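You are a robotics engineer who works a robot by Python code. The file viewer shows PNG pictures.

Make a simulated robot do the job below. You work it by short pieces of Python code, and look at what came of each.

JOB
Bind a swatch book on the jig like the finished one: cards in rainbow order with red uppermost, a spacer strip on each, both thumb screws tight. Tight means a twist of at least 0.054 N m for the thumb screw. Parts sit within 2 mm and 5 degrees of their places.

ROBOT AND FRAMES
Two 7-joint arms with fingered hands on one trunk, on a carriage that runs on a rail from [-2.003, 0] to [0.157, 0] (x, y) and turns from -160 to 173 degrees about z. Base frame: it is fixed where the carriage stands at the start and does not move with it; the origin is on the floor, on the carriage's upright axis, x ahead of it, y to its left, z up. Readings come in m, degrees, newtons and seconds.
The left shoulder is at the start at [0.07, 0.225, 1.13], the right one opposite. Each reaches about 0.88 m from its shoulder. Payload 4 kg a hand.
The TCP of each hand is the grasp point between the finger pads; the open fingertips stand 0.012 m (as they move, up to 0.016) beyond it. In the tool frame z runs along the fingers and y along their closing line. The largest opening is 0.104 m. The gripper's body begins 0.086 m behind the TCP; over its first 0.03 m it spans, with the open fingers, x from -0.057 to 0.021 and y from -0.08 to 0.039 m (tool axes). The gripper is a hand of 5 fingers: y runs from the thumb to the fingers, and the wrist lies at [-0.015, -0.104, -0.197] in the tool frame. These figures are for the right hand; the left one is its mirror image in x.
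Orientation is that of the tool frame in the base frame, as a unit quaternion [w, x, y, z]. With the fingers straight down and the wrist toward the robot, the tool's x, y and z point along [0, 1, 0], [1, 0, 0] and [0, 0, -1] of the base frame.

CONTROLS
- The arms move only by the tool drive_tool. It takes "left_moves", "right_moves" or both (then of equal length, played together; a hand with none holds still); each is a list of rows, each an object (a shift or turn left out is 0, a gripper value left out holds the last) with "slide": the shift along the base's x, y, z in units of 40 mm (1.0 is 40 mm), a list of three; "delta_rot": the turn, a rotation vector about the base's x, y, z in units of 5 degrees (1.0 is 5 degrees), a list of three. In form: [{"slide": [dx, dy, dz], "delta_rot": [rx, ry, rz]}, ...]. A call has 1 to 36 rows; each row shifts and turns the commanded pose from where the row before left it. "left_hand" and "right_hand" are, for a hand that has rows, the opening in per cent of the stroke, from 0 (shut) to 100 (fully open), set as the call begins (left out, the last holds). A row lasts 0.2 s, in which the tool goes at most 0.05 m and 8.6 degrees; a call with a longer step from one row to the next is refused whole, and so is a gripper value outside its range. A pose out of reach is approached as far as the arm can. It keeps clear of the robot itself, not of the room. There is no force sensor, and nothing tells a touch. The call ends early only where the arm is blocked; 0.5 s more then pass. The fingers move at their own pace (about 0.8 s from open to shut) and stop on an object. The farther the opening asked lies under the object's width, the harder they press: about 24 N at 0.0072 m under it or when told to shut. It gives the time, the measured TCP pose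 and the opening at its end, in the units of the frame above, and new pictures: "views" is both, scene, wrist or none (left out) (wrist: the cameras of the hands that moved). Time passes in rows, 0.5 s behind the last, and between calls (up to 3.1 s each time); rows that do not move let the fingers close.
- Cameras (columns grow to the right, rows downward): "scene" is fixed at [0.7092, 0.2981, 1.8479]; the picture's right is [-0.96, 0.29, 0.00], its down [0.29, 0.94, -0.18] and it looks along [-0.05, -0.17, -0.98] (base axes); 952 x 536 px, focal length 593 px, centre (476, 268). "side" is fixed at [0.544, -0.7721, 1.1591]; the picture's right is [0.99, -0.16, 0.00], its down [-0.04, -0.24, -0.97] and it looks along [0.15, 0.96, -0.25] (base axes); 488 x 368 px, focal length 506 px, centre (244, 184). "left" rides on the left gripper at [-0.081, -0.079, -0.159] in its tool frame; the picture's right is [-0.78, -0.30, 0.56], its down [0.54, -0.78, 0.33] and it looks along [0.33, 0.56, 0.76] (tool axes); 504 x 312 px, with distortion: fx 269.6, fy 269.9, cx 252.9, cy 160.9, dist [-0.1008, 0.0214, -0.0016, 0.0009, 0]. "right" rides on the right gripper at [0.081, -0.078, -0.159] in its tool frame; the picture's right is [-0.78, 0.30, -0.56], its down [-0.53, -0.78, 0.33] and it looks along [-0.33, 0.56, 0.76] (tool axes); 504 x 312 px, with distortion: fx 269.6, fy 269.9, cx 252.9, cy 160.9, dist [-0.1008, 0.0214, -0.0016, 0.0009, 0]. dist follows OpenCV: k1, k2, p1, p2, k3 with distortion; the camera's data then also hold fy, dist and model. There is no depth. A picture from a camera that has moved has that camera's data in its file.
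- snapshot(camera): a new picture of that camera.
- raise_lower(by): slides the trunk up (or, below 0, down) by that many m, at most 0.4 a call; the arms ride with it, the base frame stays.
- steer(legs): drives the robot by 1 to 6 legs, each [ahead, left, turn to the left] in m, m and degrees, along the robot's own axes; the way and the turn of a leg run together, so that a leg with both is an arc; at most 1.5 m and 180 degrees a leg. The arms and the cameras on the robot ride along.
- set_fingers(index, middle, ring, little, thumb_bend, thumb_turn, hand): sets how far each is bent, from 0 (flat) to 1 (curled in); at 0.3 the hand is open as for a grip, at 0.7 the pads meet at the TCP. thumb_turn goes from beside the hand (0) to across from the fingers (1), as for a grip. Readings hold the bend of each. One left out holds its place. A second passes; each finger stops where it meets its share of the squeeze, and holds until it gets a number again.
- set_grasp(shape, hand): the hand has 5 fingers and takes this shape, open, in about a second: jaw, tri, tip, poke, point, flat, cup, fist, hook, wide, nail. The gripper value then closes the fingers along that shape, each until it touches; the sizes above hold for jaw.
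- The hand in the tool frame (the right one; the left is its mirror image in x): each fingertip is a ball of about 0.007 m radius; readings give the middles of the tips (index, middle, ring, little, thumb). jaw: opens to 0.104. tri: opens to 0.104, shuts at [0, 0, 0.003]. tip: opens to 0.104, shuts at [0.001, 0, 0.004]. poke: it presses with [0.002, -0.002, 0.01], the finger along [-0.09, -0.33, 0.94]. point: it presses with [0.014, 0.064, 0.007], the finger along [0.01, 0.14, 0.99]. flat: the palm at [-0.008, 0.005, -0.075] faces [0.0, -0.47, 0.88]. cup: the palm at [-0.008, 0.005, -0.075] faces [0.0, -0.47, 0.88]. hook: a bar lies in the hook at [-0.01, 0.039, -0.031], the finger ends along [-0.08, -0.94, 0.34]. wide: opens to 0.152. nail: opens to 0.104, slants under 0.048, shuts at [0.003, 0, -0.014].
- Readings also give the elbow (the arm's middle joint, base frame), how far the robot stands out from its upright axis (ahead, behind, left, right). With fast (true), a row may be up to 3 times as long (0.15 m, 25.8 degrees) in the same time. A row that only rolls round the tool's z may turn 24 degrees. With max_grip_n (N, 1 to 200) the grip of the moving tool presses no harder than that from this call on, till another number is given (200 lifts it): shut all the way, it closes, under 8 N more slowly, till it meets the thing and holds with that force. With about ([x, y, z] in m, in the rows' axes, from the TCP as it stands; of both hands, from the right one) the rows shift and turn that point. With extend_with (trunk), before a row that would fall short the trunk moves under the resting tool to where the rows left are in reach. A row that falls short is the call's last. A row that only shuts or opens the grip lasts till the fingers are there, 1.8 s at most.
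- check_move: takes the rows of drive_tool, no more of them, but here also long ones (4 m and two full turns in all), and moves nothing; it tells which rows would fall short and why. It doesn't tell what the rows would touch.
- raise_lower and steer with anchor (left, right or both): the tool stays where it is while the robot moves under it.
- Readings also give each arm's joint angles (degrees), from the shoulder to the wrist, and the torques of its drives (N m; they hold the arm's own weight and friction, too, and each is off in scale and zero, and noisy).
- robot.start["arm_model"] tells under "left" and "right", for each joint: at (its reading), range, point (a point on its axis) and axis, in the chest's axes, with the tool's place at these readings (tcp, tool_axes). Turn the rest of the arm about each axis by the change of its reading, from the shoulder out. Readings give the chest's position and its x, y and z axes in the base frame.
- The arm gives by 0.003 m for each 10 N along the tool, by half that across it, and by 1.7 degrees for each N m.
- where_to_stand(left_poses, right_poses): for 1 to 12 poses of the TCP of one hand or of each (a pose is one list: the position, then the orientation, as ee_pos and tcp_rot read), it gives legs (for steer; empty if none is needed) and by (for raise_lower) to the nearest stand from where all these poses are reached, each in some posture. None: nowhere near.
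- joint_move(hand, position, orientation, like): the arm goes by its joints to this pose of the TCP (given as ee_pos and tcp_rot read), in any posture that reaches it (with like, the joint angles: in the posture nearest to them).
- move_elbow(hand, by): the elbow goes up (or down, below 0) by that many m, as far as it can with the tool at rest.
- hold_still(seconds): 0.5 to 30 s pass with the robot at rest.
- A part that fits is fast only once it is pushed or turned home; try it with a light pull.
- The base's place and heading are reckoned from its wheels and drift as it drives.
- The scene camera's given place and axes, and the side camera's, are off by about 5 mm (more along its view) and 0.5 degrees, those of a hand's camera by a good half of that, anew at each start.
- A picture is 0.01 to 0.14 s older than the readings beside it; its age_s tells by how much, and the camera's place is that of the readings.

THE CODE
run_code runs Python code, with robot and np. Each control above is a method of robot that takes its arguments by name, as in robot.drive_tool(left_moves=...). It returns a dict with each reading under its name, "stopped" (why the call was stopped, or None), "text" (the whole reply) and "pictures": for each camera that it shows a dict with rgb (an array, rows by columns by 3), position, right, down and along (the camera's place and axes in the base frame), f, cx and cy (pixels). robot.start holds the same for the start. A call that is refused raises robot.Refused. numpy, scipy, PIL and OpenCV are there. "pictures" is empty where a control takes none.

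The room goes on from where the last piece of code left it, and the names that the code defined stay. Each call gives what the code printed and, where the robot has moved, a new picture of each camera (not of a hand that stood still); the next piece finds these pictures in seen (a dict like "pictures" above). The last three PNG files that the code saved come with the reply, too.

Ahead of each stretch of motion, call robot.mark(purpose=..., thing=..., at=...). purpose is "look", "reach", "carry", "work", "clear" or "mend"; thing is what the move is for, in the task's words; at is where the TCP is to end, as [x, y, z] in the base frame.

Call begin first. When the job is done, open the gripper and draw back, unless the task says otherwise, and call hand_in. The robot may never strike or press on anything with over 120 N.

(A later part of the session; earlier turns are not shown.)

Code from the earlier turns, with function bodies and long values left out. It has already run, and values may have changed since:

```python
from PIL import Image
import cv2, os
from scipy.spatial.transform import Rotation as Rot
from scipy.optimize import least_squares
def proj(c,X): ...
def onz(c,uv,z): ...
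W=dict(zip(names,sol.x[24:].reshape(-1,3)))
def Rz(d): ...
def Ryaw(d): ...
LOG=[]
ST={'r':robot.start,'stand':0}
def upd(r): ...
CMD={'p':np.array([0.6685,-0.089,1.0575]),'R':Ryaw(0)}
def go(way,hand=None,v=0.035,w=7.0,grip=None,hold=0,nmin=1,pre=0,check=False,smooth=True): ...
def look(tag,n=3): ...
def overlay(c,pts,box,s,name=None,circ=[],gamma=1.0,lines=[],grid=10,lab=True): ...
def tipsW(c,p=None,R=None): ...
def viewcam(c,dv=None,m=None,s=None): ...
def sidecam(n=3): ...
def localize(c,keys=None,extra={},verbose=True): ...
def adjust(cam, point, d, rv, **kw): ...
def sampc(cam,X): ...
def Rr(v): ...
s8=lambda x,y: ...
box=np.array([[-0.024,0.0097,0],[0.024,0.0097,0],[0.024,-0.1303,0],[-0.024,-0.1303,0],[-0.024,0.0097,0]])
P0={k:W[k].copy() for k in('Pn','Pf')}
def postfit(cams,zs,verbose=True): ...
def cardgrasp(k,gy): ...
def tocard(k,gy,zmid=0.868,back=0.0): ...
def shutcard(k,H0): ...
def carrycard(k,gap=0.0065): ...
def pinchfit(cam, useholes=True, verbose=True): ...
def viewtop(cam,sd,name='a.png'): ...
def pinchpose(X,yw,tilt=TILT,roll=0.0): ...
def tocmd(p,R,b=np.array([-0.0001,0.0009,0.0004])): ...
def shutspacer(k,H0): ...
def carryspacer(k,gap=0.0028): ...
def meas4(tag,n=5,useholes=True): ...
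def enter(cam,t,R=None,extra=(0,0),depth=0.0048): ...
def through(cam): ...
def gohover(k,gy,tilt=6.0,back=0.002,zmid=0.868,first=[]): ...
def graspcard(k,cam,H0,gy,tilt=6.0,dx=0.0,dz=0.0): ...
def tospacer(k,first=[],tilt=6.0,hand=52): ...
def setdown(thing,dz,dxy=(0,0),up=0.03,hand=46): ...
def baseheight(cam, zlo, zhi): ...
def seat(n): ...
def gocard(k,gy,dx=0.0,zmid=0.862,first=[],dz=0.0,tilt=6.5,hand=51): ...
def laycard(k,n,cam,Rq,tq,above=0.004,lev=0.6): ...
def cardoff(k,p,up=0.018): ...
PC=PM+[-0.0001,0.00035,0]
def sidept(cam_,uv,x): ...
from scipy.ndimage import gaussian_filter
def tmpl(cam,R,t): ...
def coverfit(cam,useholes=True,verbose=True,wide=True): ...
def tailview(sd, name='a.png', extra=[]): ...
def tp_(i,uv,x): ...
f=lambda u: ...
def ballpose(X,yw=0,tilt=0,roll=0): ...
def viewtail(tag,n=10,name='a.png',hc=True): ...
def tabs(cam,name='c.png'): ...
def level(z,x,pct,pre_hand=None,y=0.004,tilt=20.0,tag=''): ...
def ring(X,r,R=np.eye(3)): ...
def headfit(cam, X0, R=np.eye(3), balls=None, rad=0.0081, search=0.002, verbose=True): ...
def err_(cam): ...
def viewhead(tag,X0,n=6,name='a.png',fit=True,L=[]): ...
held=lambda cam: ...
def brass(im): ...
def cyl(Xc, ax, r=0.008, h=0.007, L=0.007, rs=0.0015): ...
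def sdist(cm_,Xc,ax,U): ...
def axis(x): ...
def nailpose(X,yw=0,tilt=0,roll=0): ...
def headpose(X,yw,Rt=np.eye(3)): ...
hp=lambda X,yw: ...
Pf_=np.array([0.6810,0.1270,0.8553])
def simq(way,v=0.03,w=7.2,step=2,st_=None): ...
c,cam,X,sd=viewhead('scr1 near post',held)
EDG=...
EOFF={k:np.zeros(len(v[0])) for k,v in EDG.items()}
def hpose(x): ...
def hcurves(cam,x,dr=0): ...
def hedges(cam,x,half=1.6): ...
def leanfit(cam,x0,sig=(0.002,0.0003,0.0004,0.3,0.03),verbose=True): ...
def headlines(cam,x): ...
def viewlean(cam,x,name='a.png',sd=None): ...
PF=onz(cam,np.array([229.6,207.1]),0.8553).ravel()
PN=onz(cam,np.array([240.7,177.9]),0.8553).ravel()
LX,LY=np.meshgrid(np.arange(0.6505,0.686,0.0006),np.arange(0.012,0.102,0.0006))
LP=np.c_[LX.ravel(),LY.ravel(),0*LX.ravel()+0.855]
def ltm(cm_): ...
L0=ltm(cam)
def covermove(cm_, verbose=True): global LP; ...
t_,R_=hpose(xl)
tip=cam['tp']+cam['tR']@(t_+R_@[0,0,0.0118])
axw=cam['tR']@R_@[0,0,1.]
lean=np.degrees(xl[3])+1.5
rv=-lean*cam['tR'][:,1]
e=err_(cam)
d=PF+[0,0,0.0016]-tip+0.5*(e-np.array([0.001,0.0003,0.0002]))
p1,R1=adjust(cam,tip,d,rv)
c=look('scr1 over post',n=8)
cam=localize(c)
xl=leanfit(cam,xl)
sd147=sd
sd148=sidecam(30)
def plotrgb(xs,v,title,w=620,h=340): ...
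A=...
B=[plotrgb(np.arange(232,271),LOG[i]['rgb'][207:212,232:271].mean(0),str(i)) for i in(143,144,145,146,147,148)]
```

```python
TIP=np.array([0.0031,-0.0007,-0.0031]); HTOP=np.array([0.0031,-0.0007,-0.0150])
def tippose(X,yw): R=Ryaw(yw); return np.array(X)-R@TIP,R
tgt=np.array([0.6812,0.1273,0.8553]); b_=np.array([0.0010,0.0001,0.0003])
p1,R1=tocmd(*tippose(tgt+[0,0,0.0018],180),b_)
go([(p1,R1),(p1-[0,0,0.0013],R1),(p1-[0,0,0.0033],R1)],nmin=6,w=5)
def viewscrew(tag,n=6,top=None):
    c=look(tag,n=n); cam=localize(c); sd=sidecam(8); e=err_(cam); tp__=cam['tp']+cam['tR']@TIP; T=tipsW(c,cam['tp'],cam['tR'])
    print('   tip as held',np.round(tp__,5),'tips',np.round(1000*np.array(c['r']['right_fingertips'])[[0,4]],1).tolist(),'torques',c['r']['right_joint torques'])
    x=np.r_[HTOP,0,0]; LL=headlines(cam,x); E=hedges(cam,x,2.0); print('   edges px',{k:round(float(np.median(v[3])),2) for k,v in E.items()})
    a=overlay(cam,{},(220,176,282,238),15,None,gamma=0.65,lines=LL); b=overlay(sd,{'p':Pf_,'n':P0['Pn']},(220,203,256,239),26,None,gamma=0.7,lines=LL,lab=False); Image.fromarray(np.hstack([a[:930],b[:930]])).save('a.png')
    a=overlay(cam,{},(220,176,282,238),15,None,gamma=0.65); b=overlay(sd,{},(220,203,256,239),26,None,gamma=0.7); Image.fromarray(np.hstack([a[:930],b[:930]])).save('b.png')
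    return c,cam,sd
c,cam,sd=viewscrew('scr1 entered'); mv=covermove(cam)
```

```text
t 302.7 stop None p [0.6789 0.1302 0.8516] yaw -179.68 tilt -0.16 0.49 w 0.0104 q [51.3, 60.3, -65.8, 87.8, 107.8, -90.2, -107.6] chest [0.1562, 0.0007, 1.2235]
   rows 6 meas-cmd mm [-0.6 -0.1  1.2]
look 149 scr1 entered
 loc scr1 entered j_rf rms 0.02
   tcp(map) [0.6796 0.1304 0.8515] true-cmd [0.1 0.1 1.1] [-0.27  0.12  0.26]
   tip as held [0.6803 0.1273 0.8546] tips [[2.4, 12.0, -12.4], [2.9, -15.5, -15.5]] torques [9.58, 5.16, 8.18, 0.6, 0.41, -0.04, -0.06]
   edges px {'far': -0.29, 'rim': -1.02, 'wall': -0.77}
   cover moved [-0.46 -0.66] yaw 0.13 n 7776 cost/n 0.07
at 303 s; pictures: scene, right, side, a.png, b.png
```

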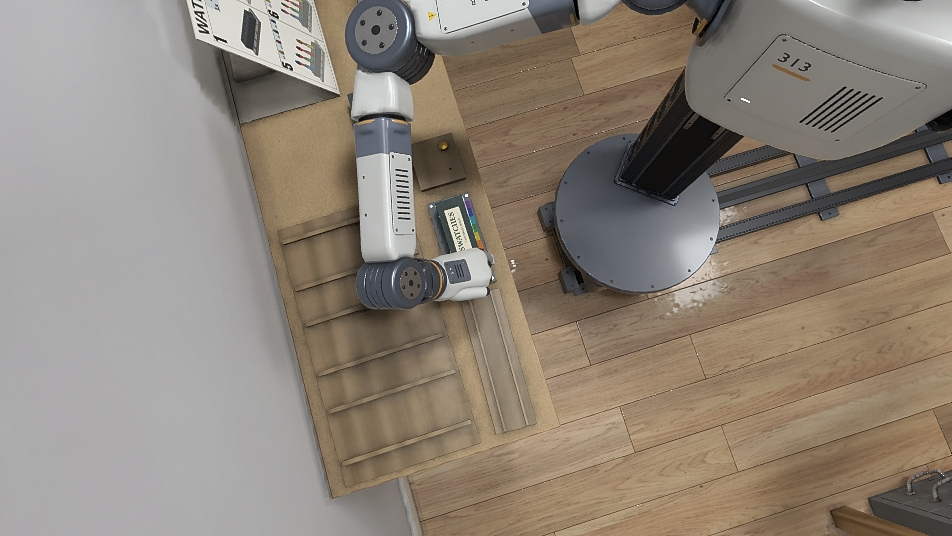

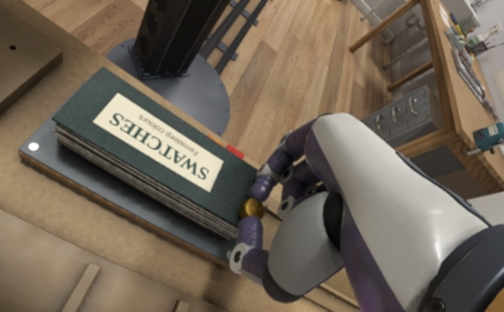

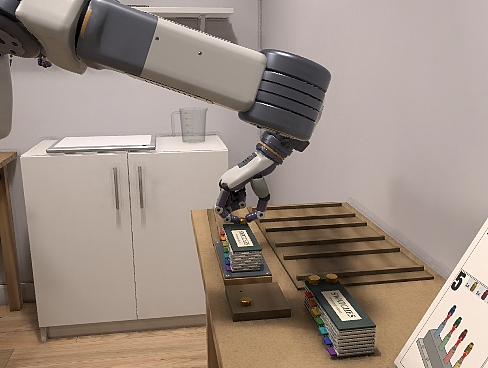

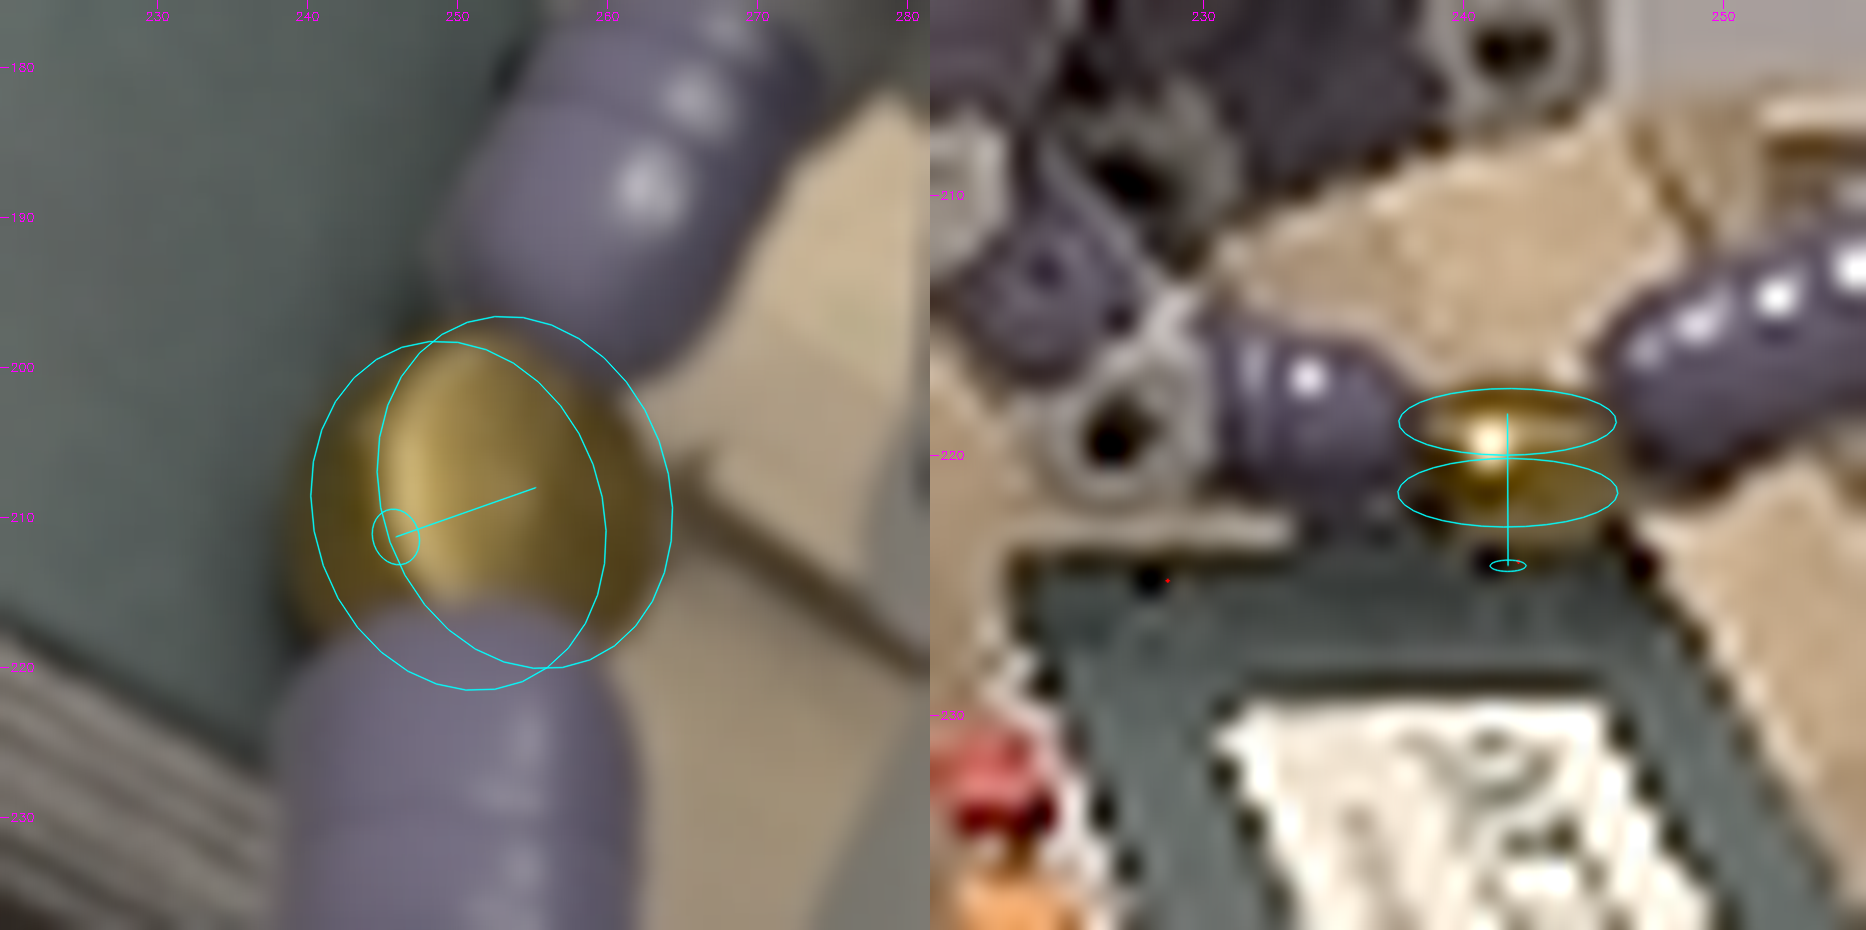

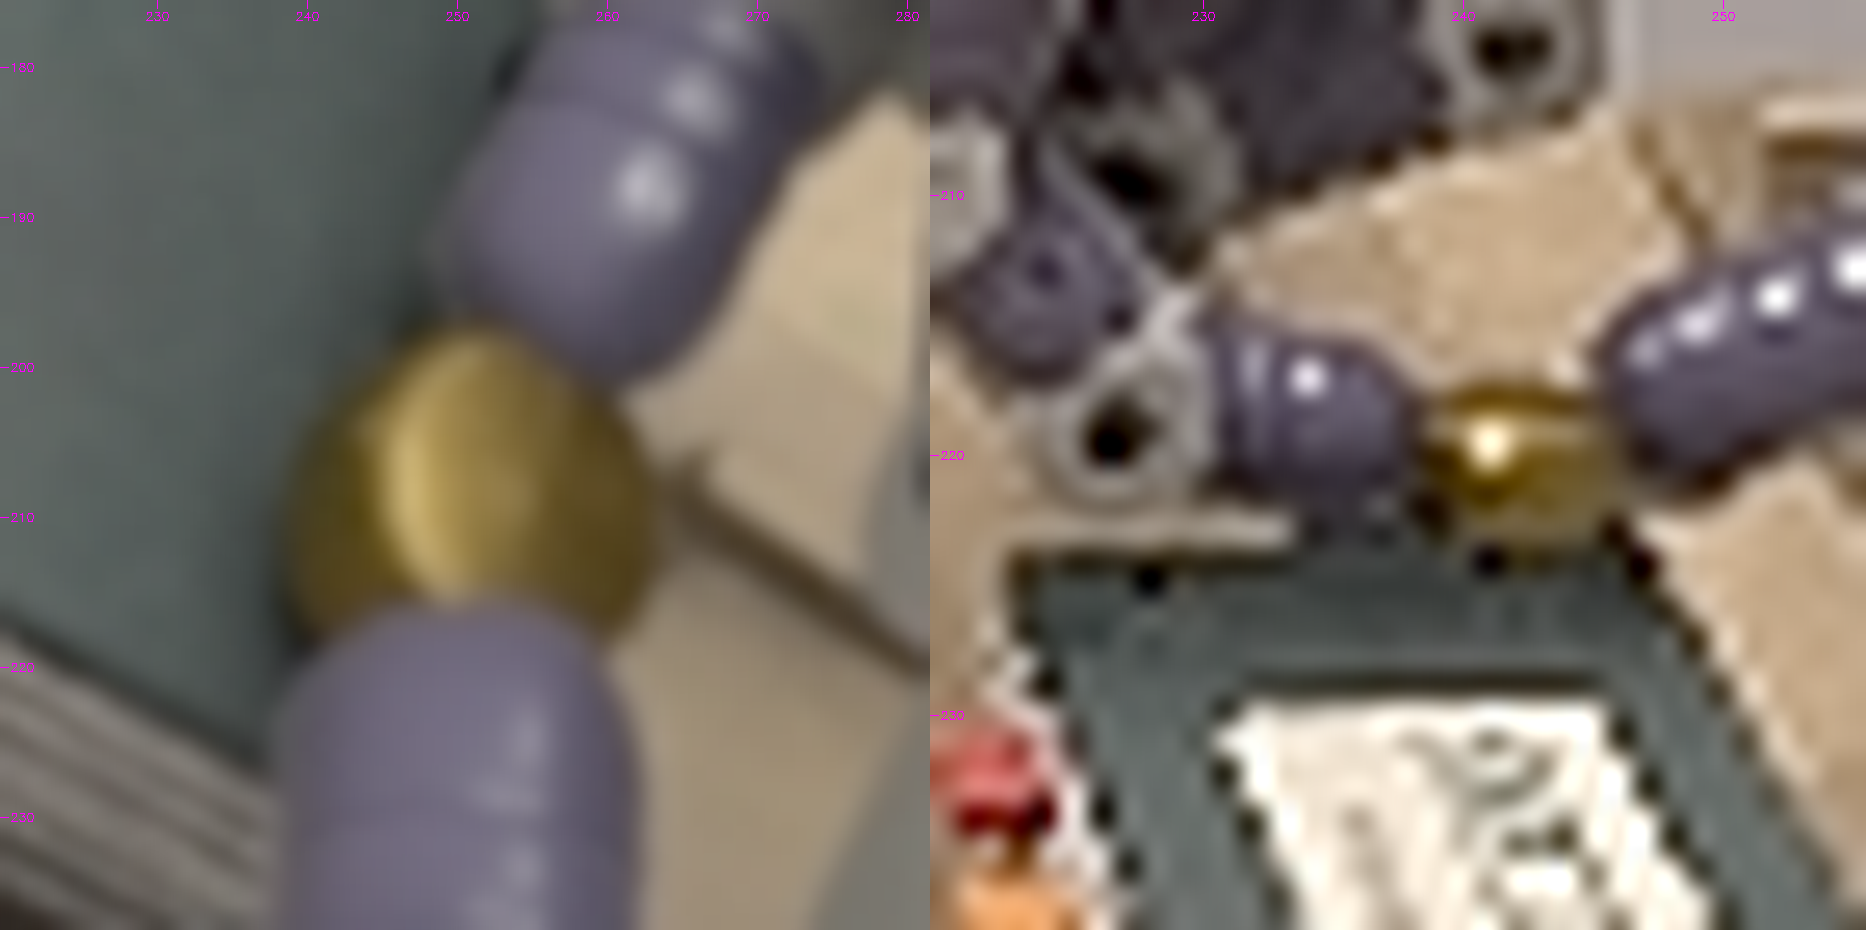

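```python
def labelloc(c,sig=(0.002,0.002,0.002,0.004,0.004,0.004),verbose=True):
    # hand pose against the cover as it lay in the reference picture
    dv0=c['dv'].copy(); cm_=viewcam(c); sampc(cm_,np.zeros((1,3))); spl=cm_['spl']
    uv=proj(cm_,LP).reshape(LX.shape+(2,))[3:-3,3:-3].reshape(-1,2); ok=(uv[:,0]>6)&(uv[:,1]>6)&(uv[:,1]<305)&(uv[:,0]<232)
    def f_(dv):
        k=viewcam(c,dv); k['spl']=spl; return np.r_[((ltm(k)-L0)/0.03)[ok]*0.3,dv/np.array(sig)]
    s=least_squares(f_,dv0,loss='soft_l1',x_scale=1e-3); k=viewcam(c,s.x); k['spl']=spl
    if verbose: print('   by label: tcp',np.round(k['tp'],5),'tip',np.round(k['tp']+k['tR']@TIP,5),'rot',np.round(np.degrees(s.x[3:]),2),'n',ok.sum(),'jig px',{n:np.round(proj(k,W[n])[0]-u,2).tolist() for n,u in c['obs'].items()})
    return k
for i in (147,148,149): labelloc(LOG[i])
print(PF); print([ (l['tag'],l['r']['right_joint torques']) for l in LOG[147:150]])
for j in range(3): print(robot.snapshot(camera='side').get('right_joint torques'))
```

```text
by label: tcp [0.6818 0.139  0.8621] tip [0.6825 0.1359 0.8652] rot [ 0.   -0.   -0.02] n 7776 jig px {'j_lf': [-0.17, 0.04], 'j_rf': [0.04, 0.02]}
   by label: tcp [0.6796 0.1318 0.8546] tip [0.6804 0.1283 0.8572] rot [-0.24  0.03  0.08] n 7776 jig px {'j_lf': [-0.05, -0.05], 'j_rf': [0.07, -0.06]}
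   by label: tcp [0.68   0.131  0.8515] tip [0.6808 0.1279 0.8546] rot [-0.08  0.16 -0.07] n 7776 jig px {'j_rf': [-0.69, -0.55]}
[0.6814 0.1275 0.8553]
[('scr1 near post', [10.82, 5.81, 8.84, 0.51, 0.84, -0.31, 0.13]), ('scr1 over post', [9.59, 7.36, 8.88, 0.65, 0.78, -0.29, 0.01]), ('scr1 entered', [9.58, 5.16, 8.18, 0.6, 0.41, -0.04, -0.06])]
None
None
None
at 303 s; pictures: none, as the robot has not moved
```

```python
AX=np.array([0.6811,0.1273])
def bias(yw): 
    return np.array([np.interp(yw,[0,90,180],[0.0003,0.0004,0.0007]),np.interp(yw,[0,90,180],[0.0003,0.0003,0.0001]),0.0003])
def turnrows(y0,y1,z0,z1,step=7.5,AXY=None,lead=None):
    # rows that turn the hand about the post; z is that of the tool point TIP
    AXY=AX if AXY is None else AXY; n=int(np.ceil(abs(y1-y0)/step))+1; wt=np.ones(n); wt[0]=0.5; wt[-1]=0.5; u=np.cumsum(wt)/wt.sum(); rows=[]; p=CMD['p'].copy(); R=CMD['R'].copy()
    seq=([] if lead is None else [(y0,z) for z in lead])+[(y0+(y1-y0)*t,z0+(z1-z0)*t) for t in u]
    for yw,z in seq:
        pc,Rc=tocmd(*tippose([AXY[0],AXY[1],z],yw),bias(yw)); rows.append({'slide':((pc-p)/0.04).tolist(),'delta_rot':(Rot.from_matrix(Rc@R.T).as_rotvec(degrees=True)/5).tolist()}); p,R=pc,Rc
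    return rows,p,R
def turn(y0,y1,z0,z1,hand=None,grip=None,**kw):
    rows,p,R=turnrows(y0,y1,z0,z1,**kw); k={}
    if hand is not None: k['right_hand']=hand
    if grip is not None: k['max_grip_n']=grip
    r=robot.drive_tool(right_moves=rows,**k); CMD['p']=p; CMD['R']=R; upd(r); print('   rows',len(rows),'meas-cmd mm',1000*(np.array(r['right_ee_pos'])-p),r['right_joint torques']); return r
robot.mark(purpose='work',thing='thumb screw',at=[0.684,0.127,0.850])
turn(180,90,0.8538,0.8533)
c,cam,sd=viewscrew('scr1 yaw 90'); mv=covermove(cam); labelloc(c);
```

```text
t 305.6 stop None p [0.6853 0.1282 0.8521] yaw 90.23 tilt -0.12 0.57 w 0.0105 q [36.5, 82.9, -65.9, 115.1, 77.8, -29.7, -9.1] chest [0.1564, 0.0005, 1.2253]
   rows 13 meas-cmd mm [1.5 0.5 2.2] [6.0, 10.26, 8.26, 0.64, 0.01, 0.55, -0.05]
look 150 scr1 yaw 90
 loc scr1 yaw 90  rms 0.00
   tcp(map) [0.685  0.128  0.8517] true-cmd [1.2 0.3 1.8] [0.13 0.37 0.17]
   tip as held [0.6819 0.1273 0.8548] tips [[2.4, 12.0, -12.4], [2.9, -15.5, -15.5]] torques [6.0, 10.26, 8.26, 0.64, 0.01, 0.55, -0.05]
   edges px {'far': -0.08, 'rim': -0.72, 'wall': -0.6}
   cover moved [-0.62 -1.01] yaw 0.04 n 3600 cost/n 0.27
   by label: tcp [0.6858 0.1291 0.8524] tip [0.6826 0.1283 0.8554] rot [ 0.48 -0.94 -0.08] n 3600 jig px {}
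at 306 s; pictures: scene, right, side, a.png, b.png
```

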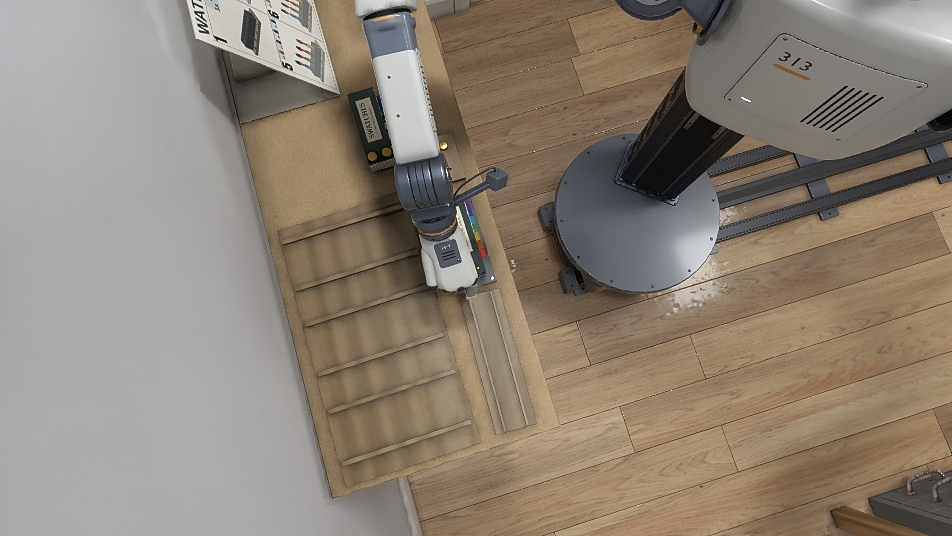

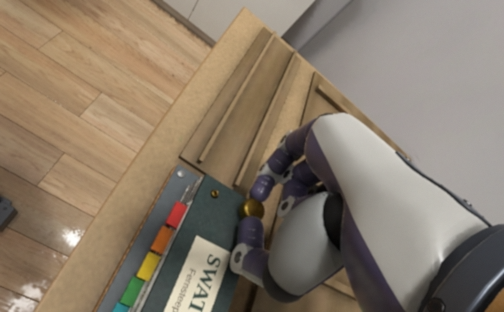

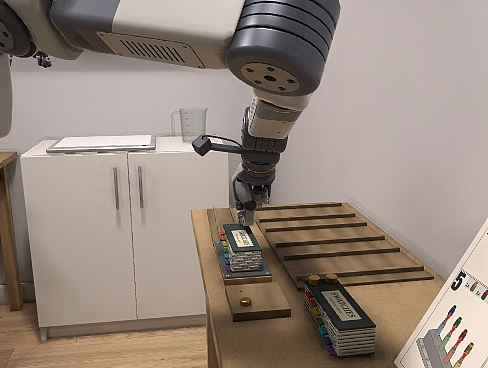

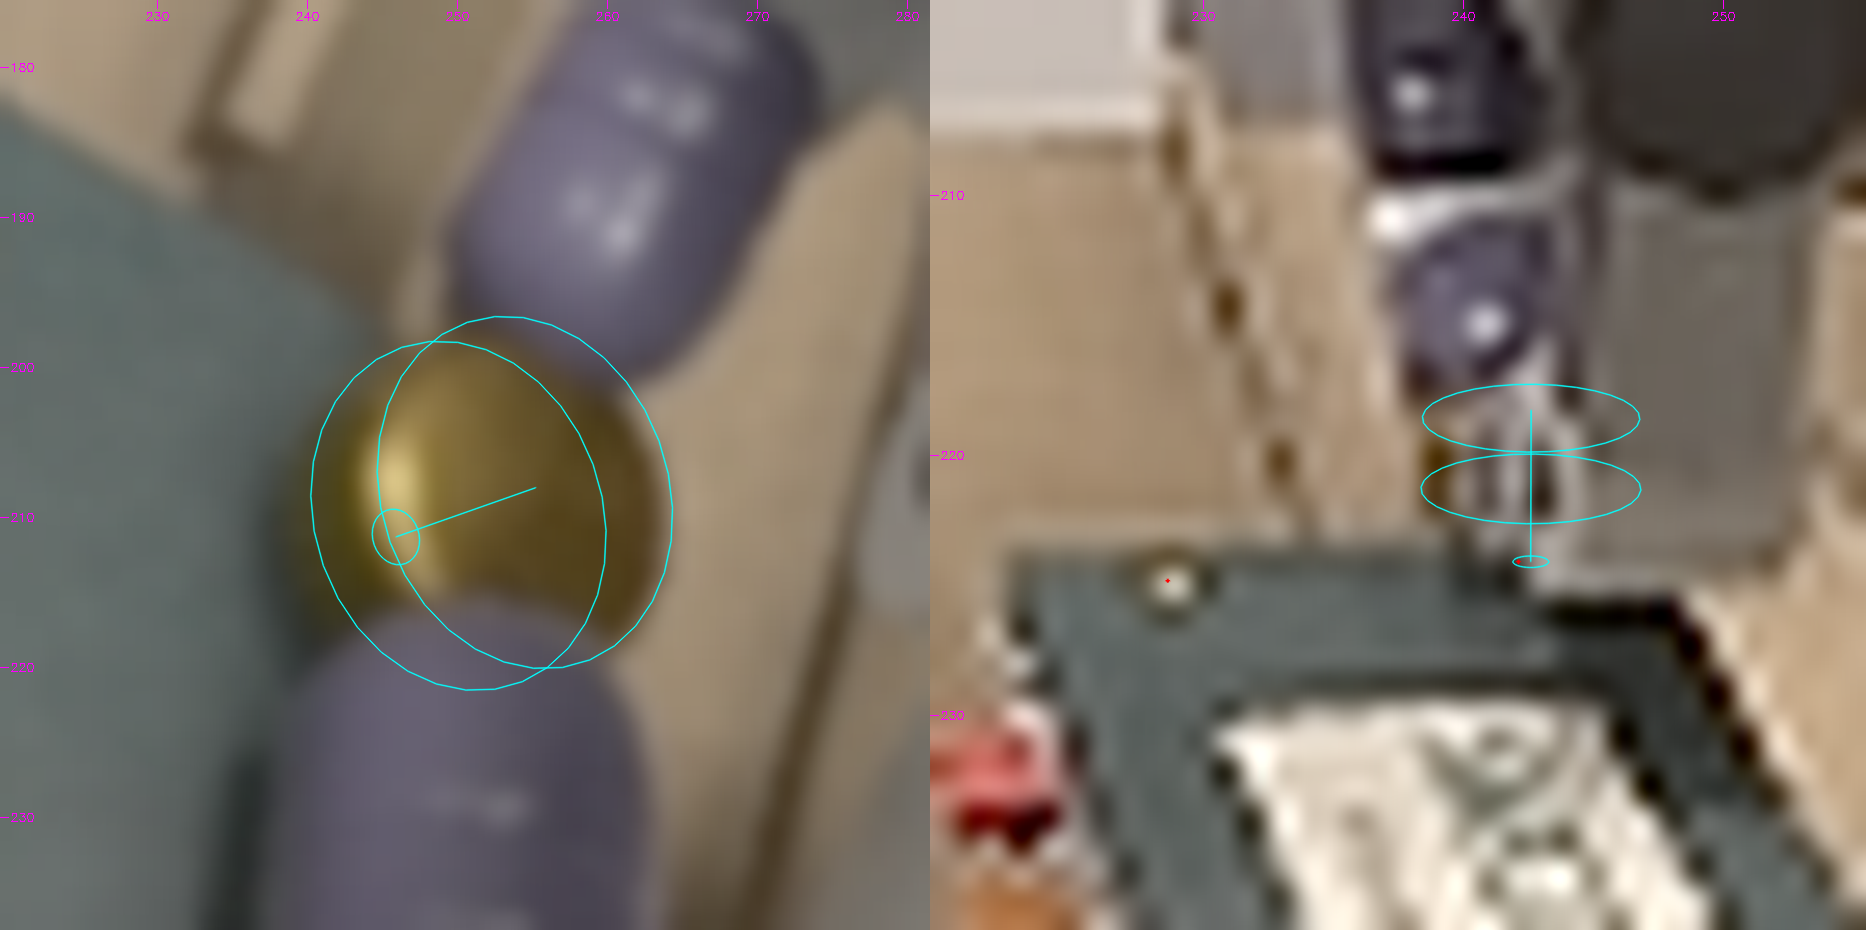

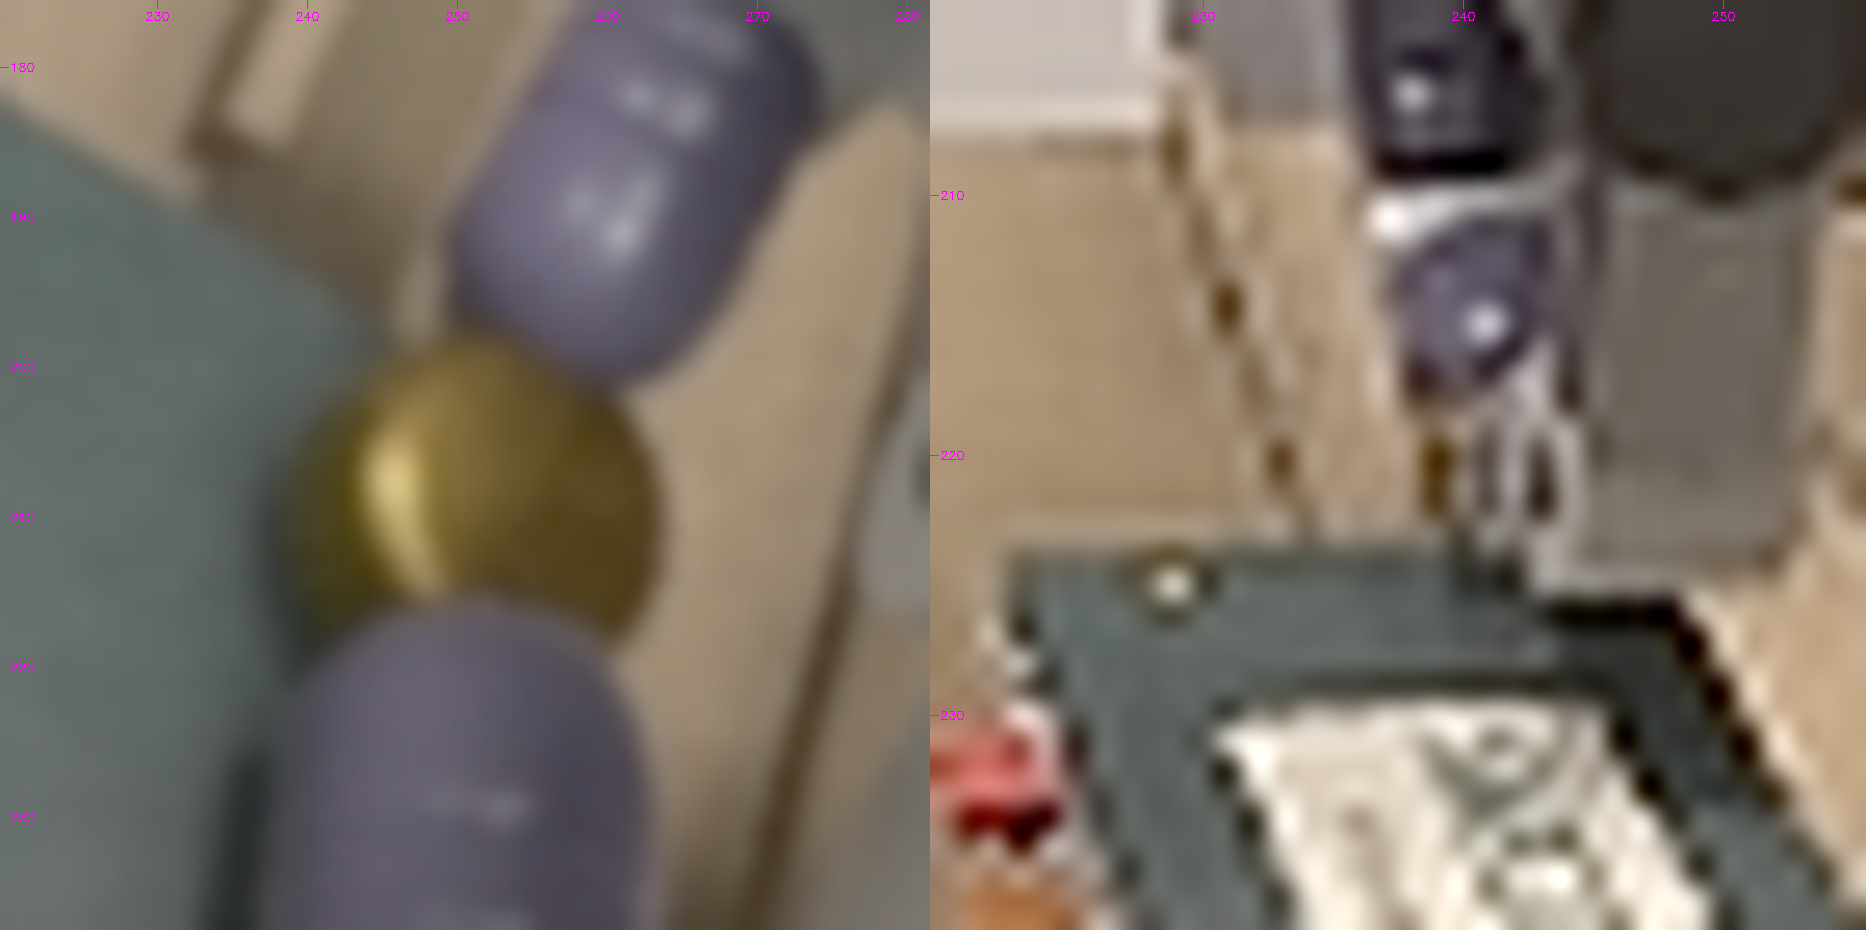

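```python
overlay(cam,{k:W[k] for k in('Pn','Pf','j_ln','j_lf')},(150,150,290,290),7,'a.png',gamma=0.7,lines=[box@Rz(0).T+PC],lab=False);
ims=[overlay(viewcam(LOG[i]),{},(230,188,274,232),10,None,gamma=0.6,grid=10) for i in(145,146,147,148,149,150)]
Image.fromarray(np.vstack([np.hstack(ims[:3]),np.hstack(ims[3:])])).save('b.png')
```

```text
at 306 s; pictures: a.png, b.png
```

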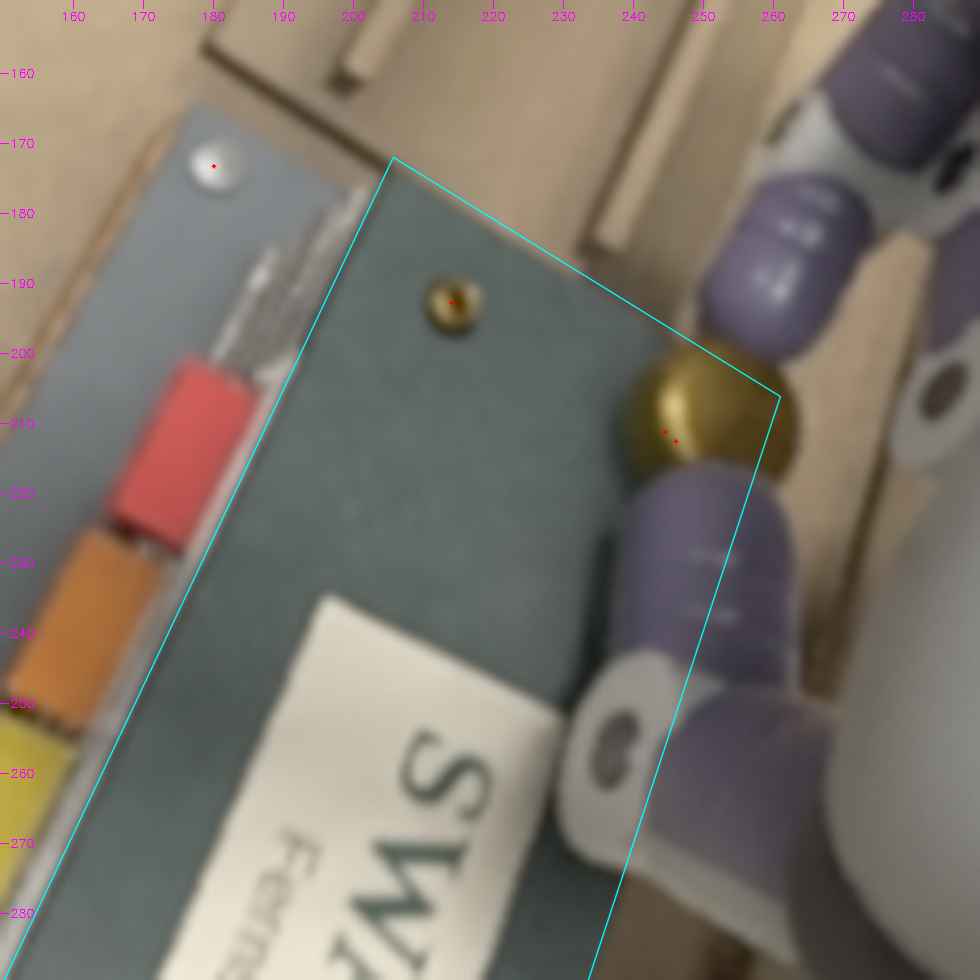

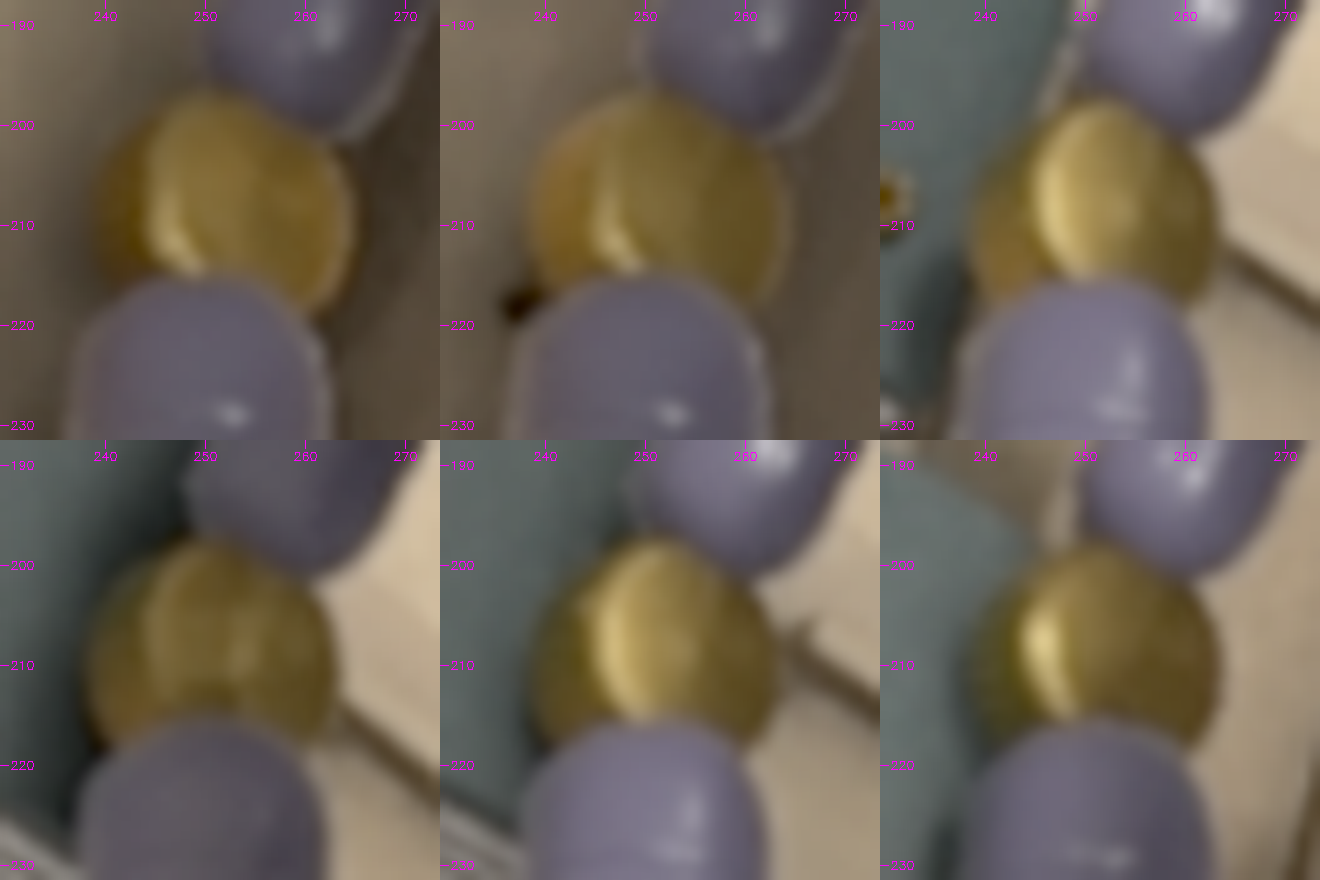

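```python
AX=np.array([0.6808,0.1270])
turn(90,-20,0.8533,0.8535)
c,cam,sd=viewscrew('scr1 yaw -20'); mv=covermove(cam)
overlay(cam,{k:W[k] for k in('Pn','Pf','j_ln','j_lf')},(150,130,310,290),6,'c.png',gamma=0.7,lines=[box@Rz(0).T+PC],lab=False);
```

```text
t 309.2 stop None p [0.6814 0.1233 0.8516] yaw -19.79 tilt 0.18 0.54 w 0.0108 q [33.2, 56.2, -57.4, 122.8, 25.8, -111.9, 122.3] chest [0.1556, 0.0002, 1.2221]
   rows 16 meas-cmd mm [ 1.3025 -0.2475  1.5   ] [7.16, 5.75, 6.32, 1.17, -0.41, -0.39, 0.06]
look 151 scr1 yaw -20
 loc scr1 yaw -20 j_lf j_ln j_rn rms 0.14
   tcp(map) [0.6806 0.1229 0.851 ] true-cmd [ 0.5 -0.7  0.9] [ 0.4  -0.12  0.01]
   tip as held [0.681  0.126  0.8541] tips [[3.9, 11.8, -14.1], [2.9, -15.5, -15.5]] torques [7.16, 5.75, 6.32, 1.17, -0.41, -0.39, 0.06]
   edges px {'far': -0.36, 'rim': 0.54, 'wall': 0.87}
   cover moved [0. 0.] yaw 0.00 n 0 cost/n 0.00
at 309 s; pictures: scene, right, side, a.png, b.png, c.png
```

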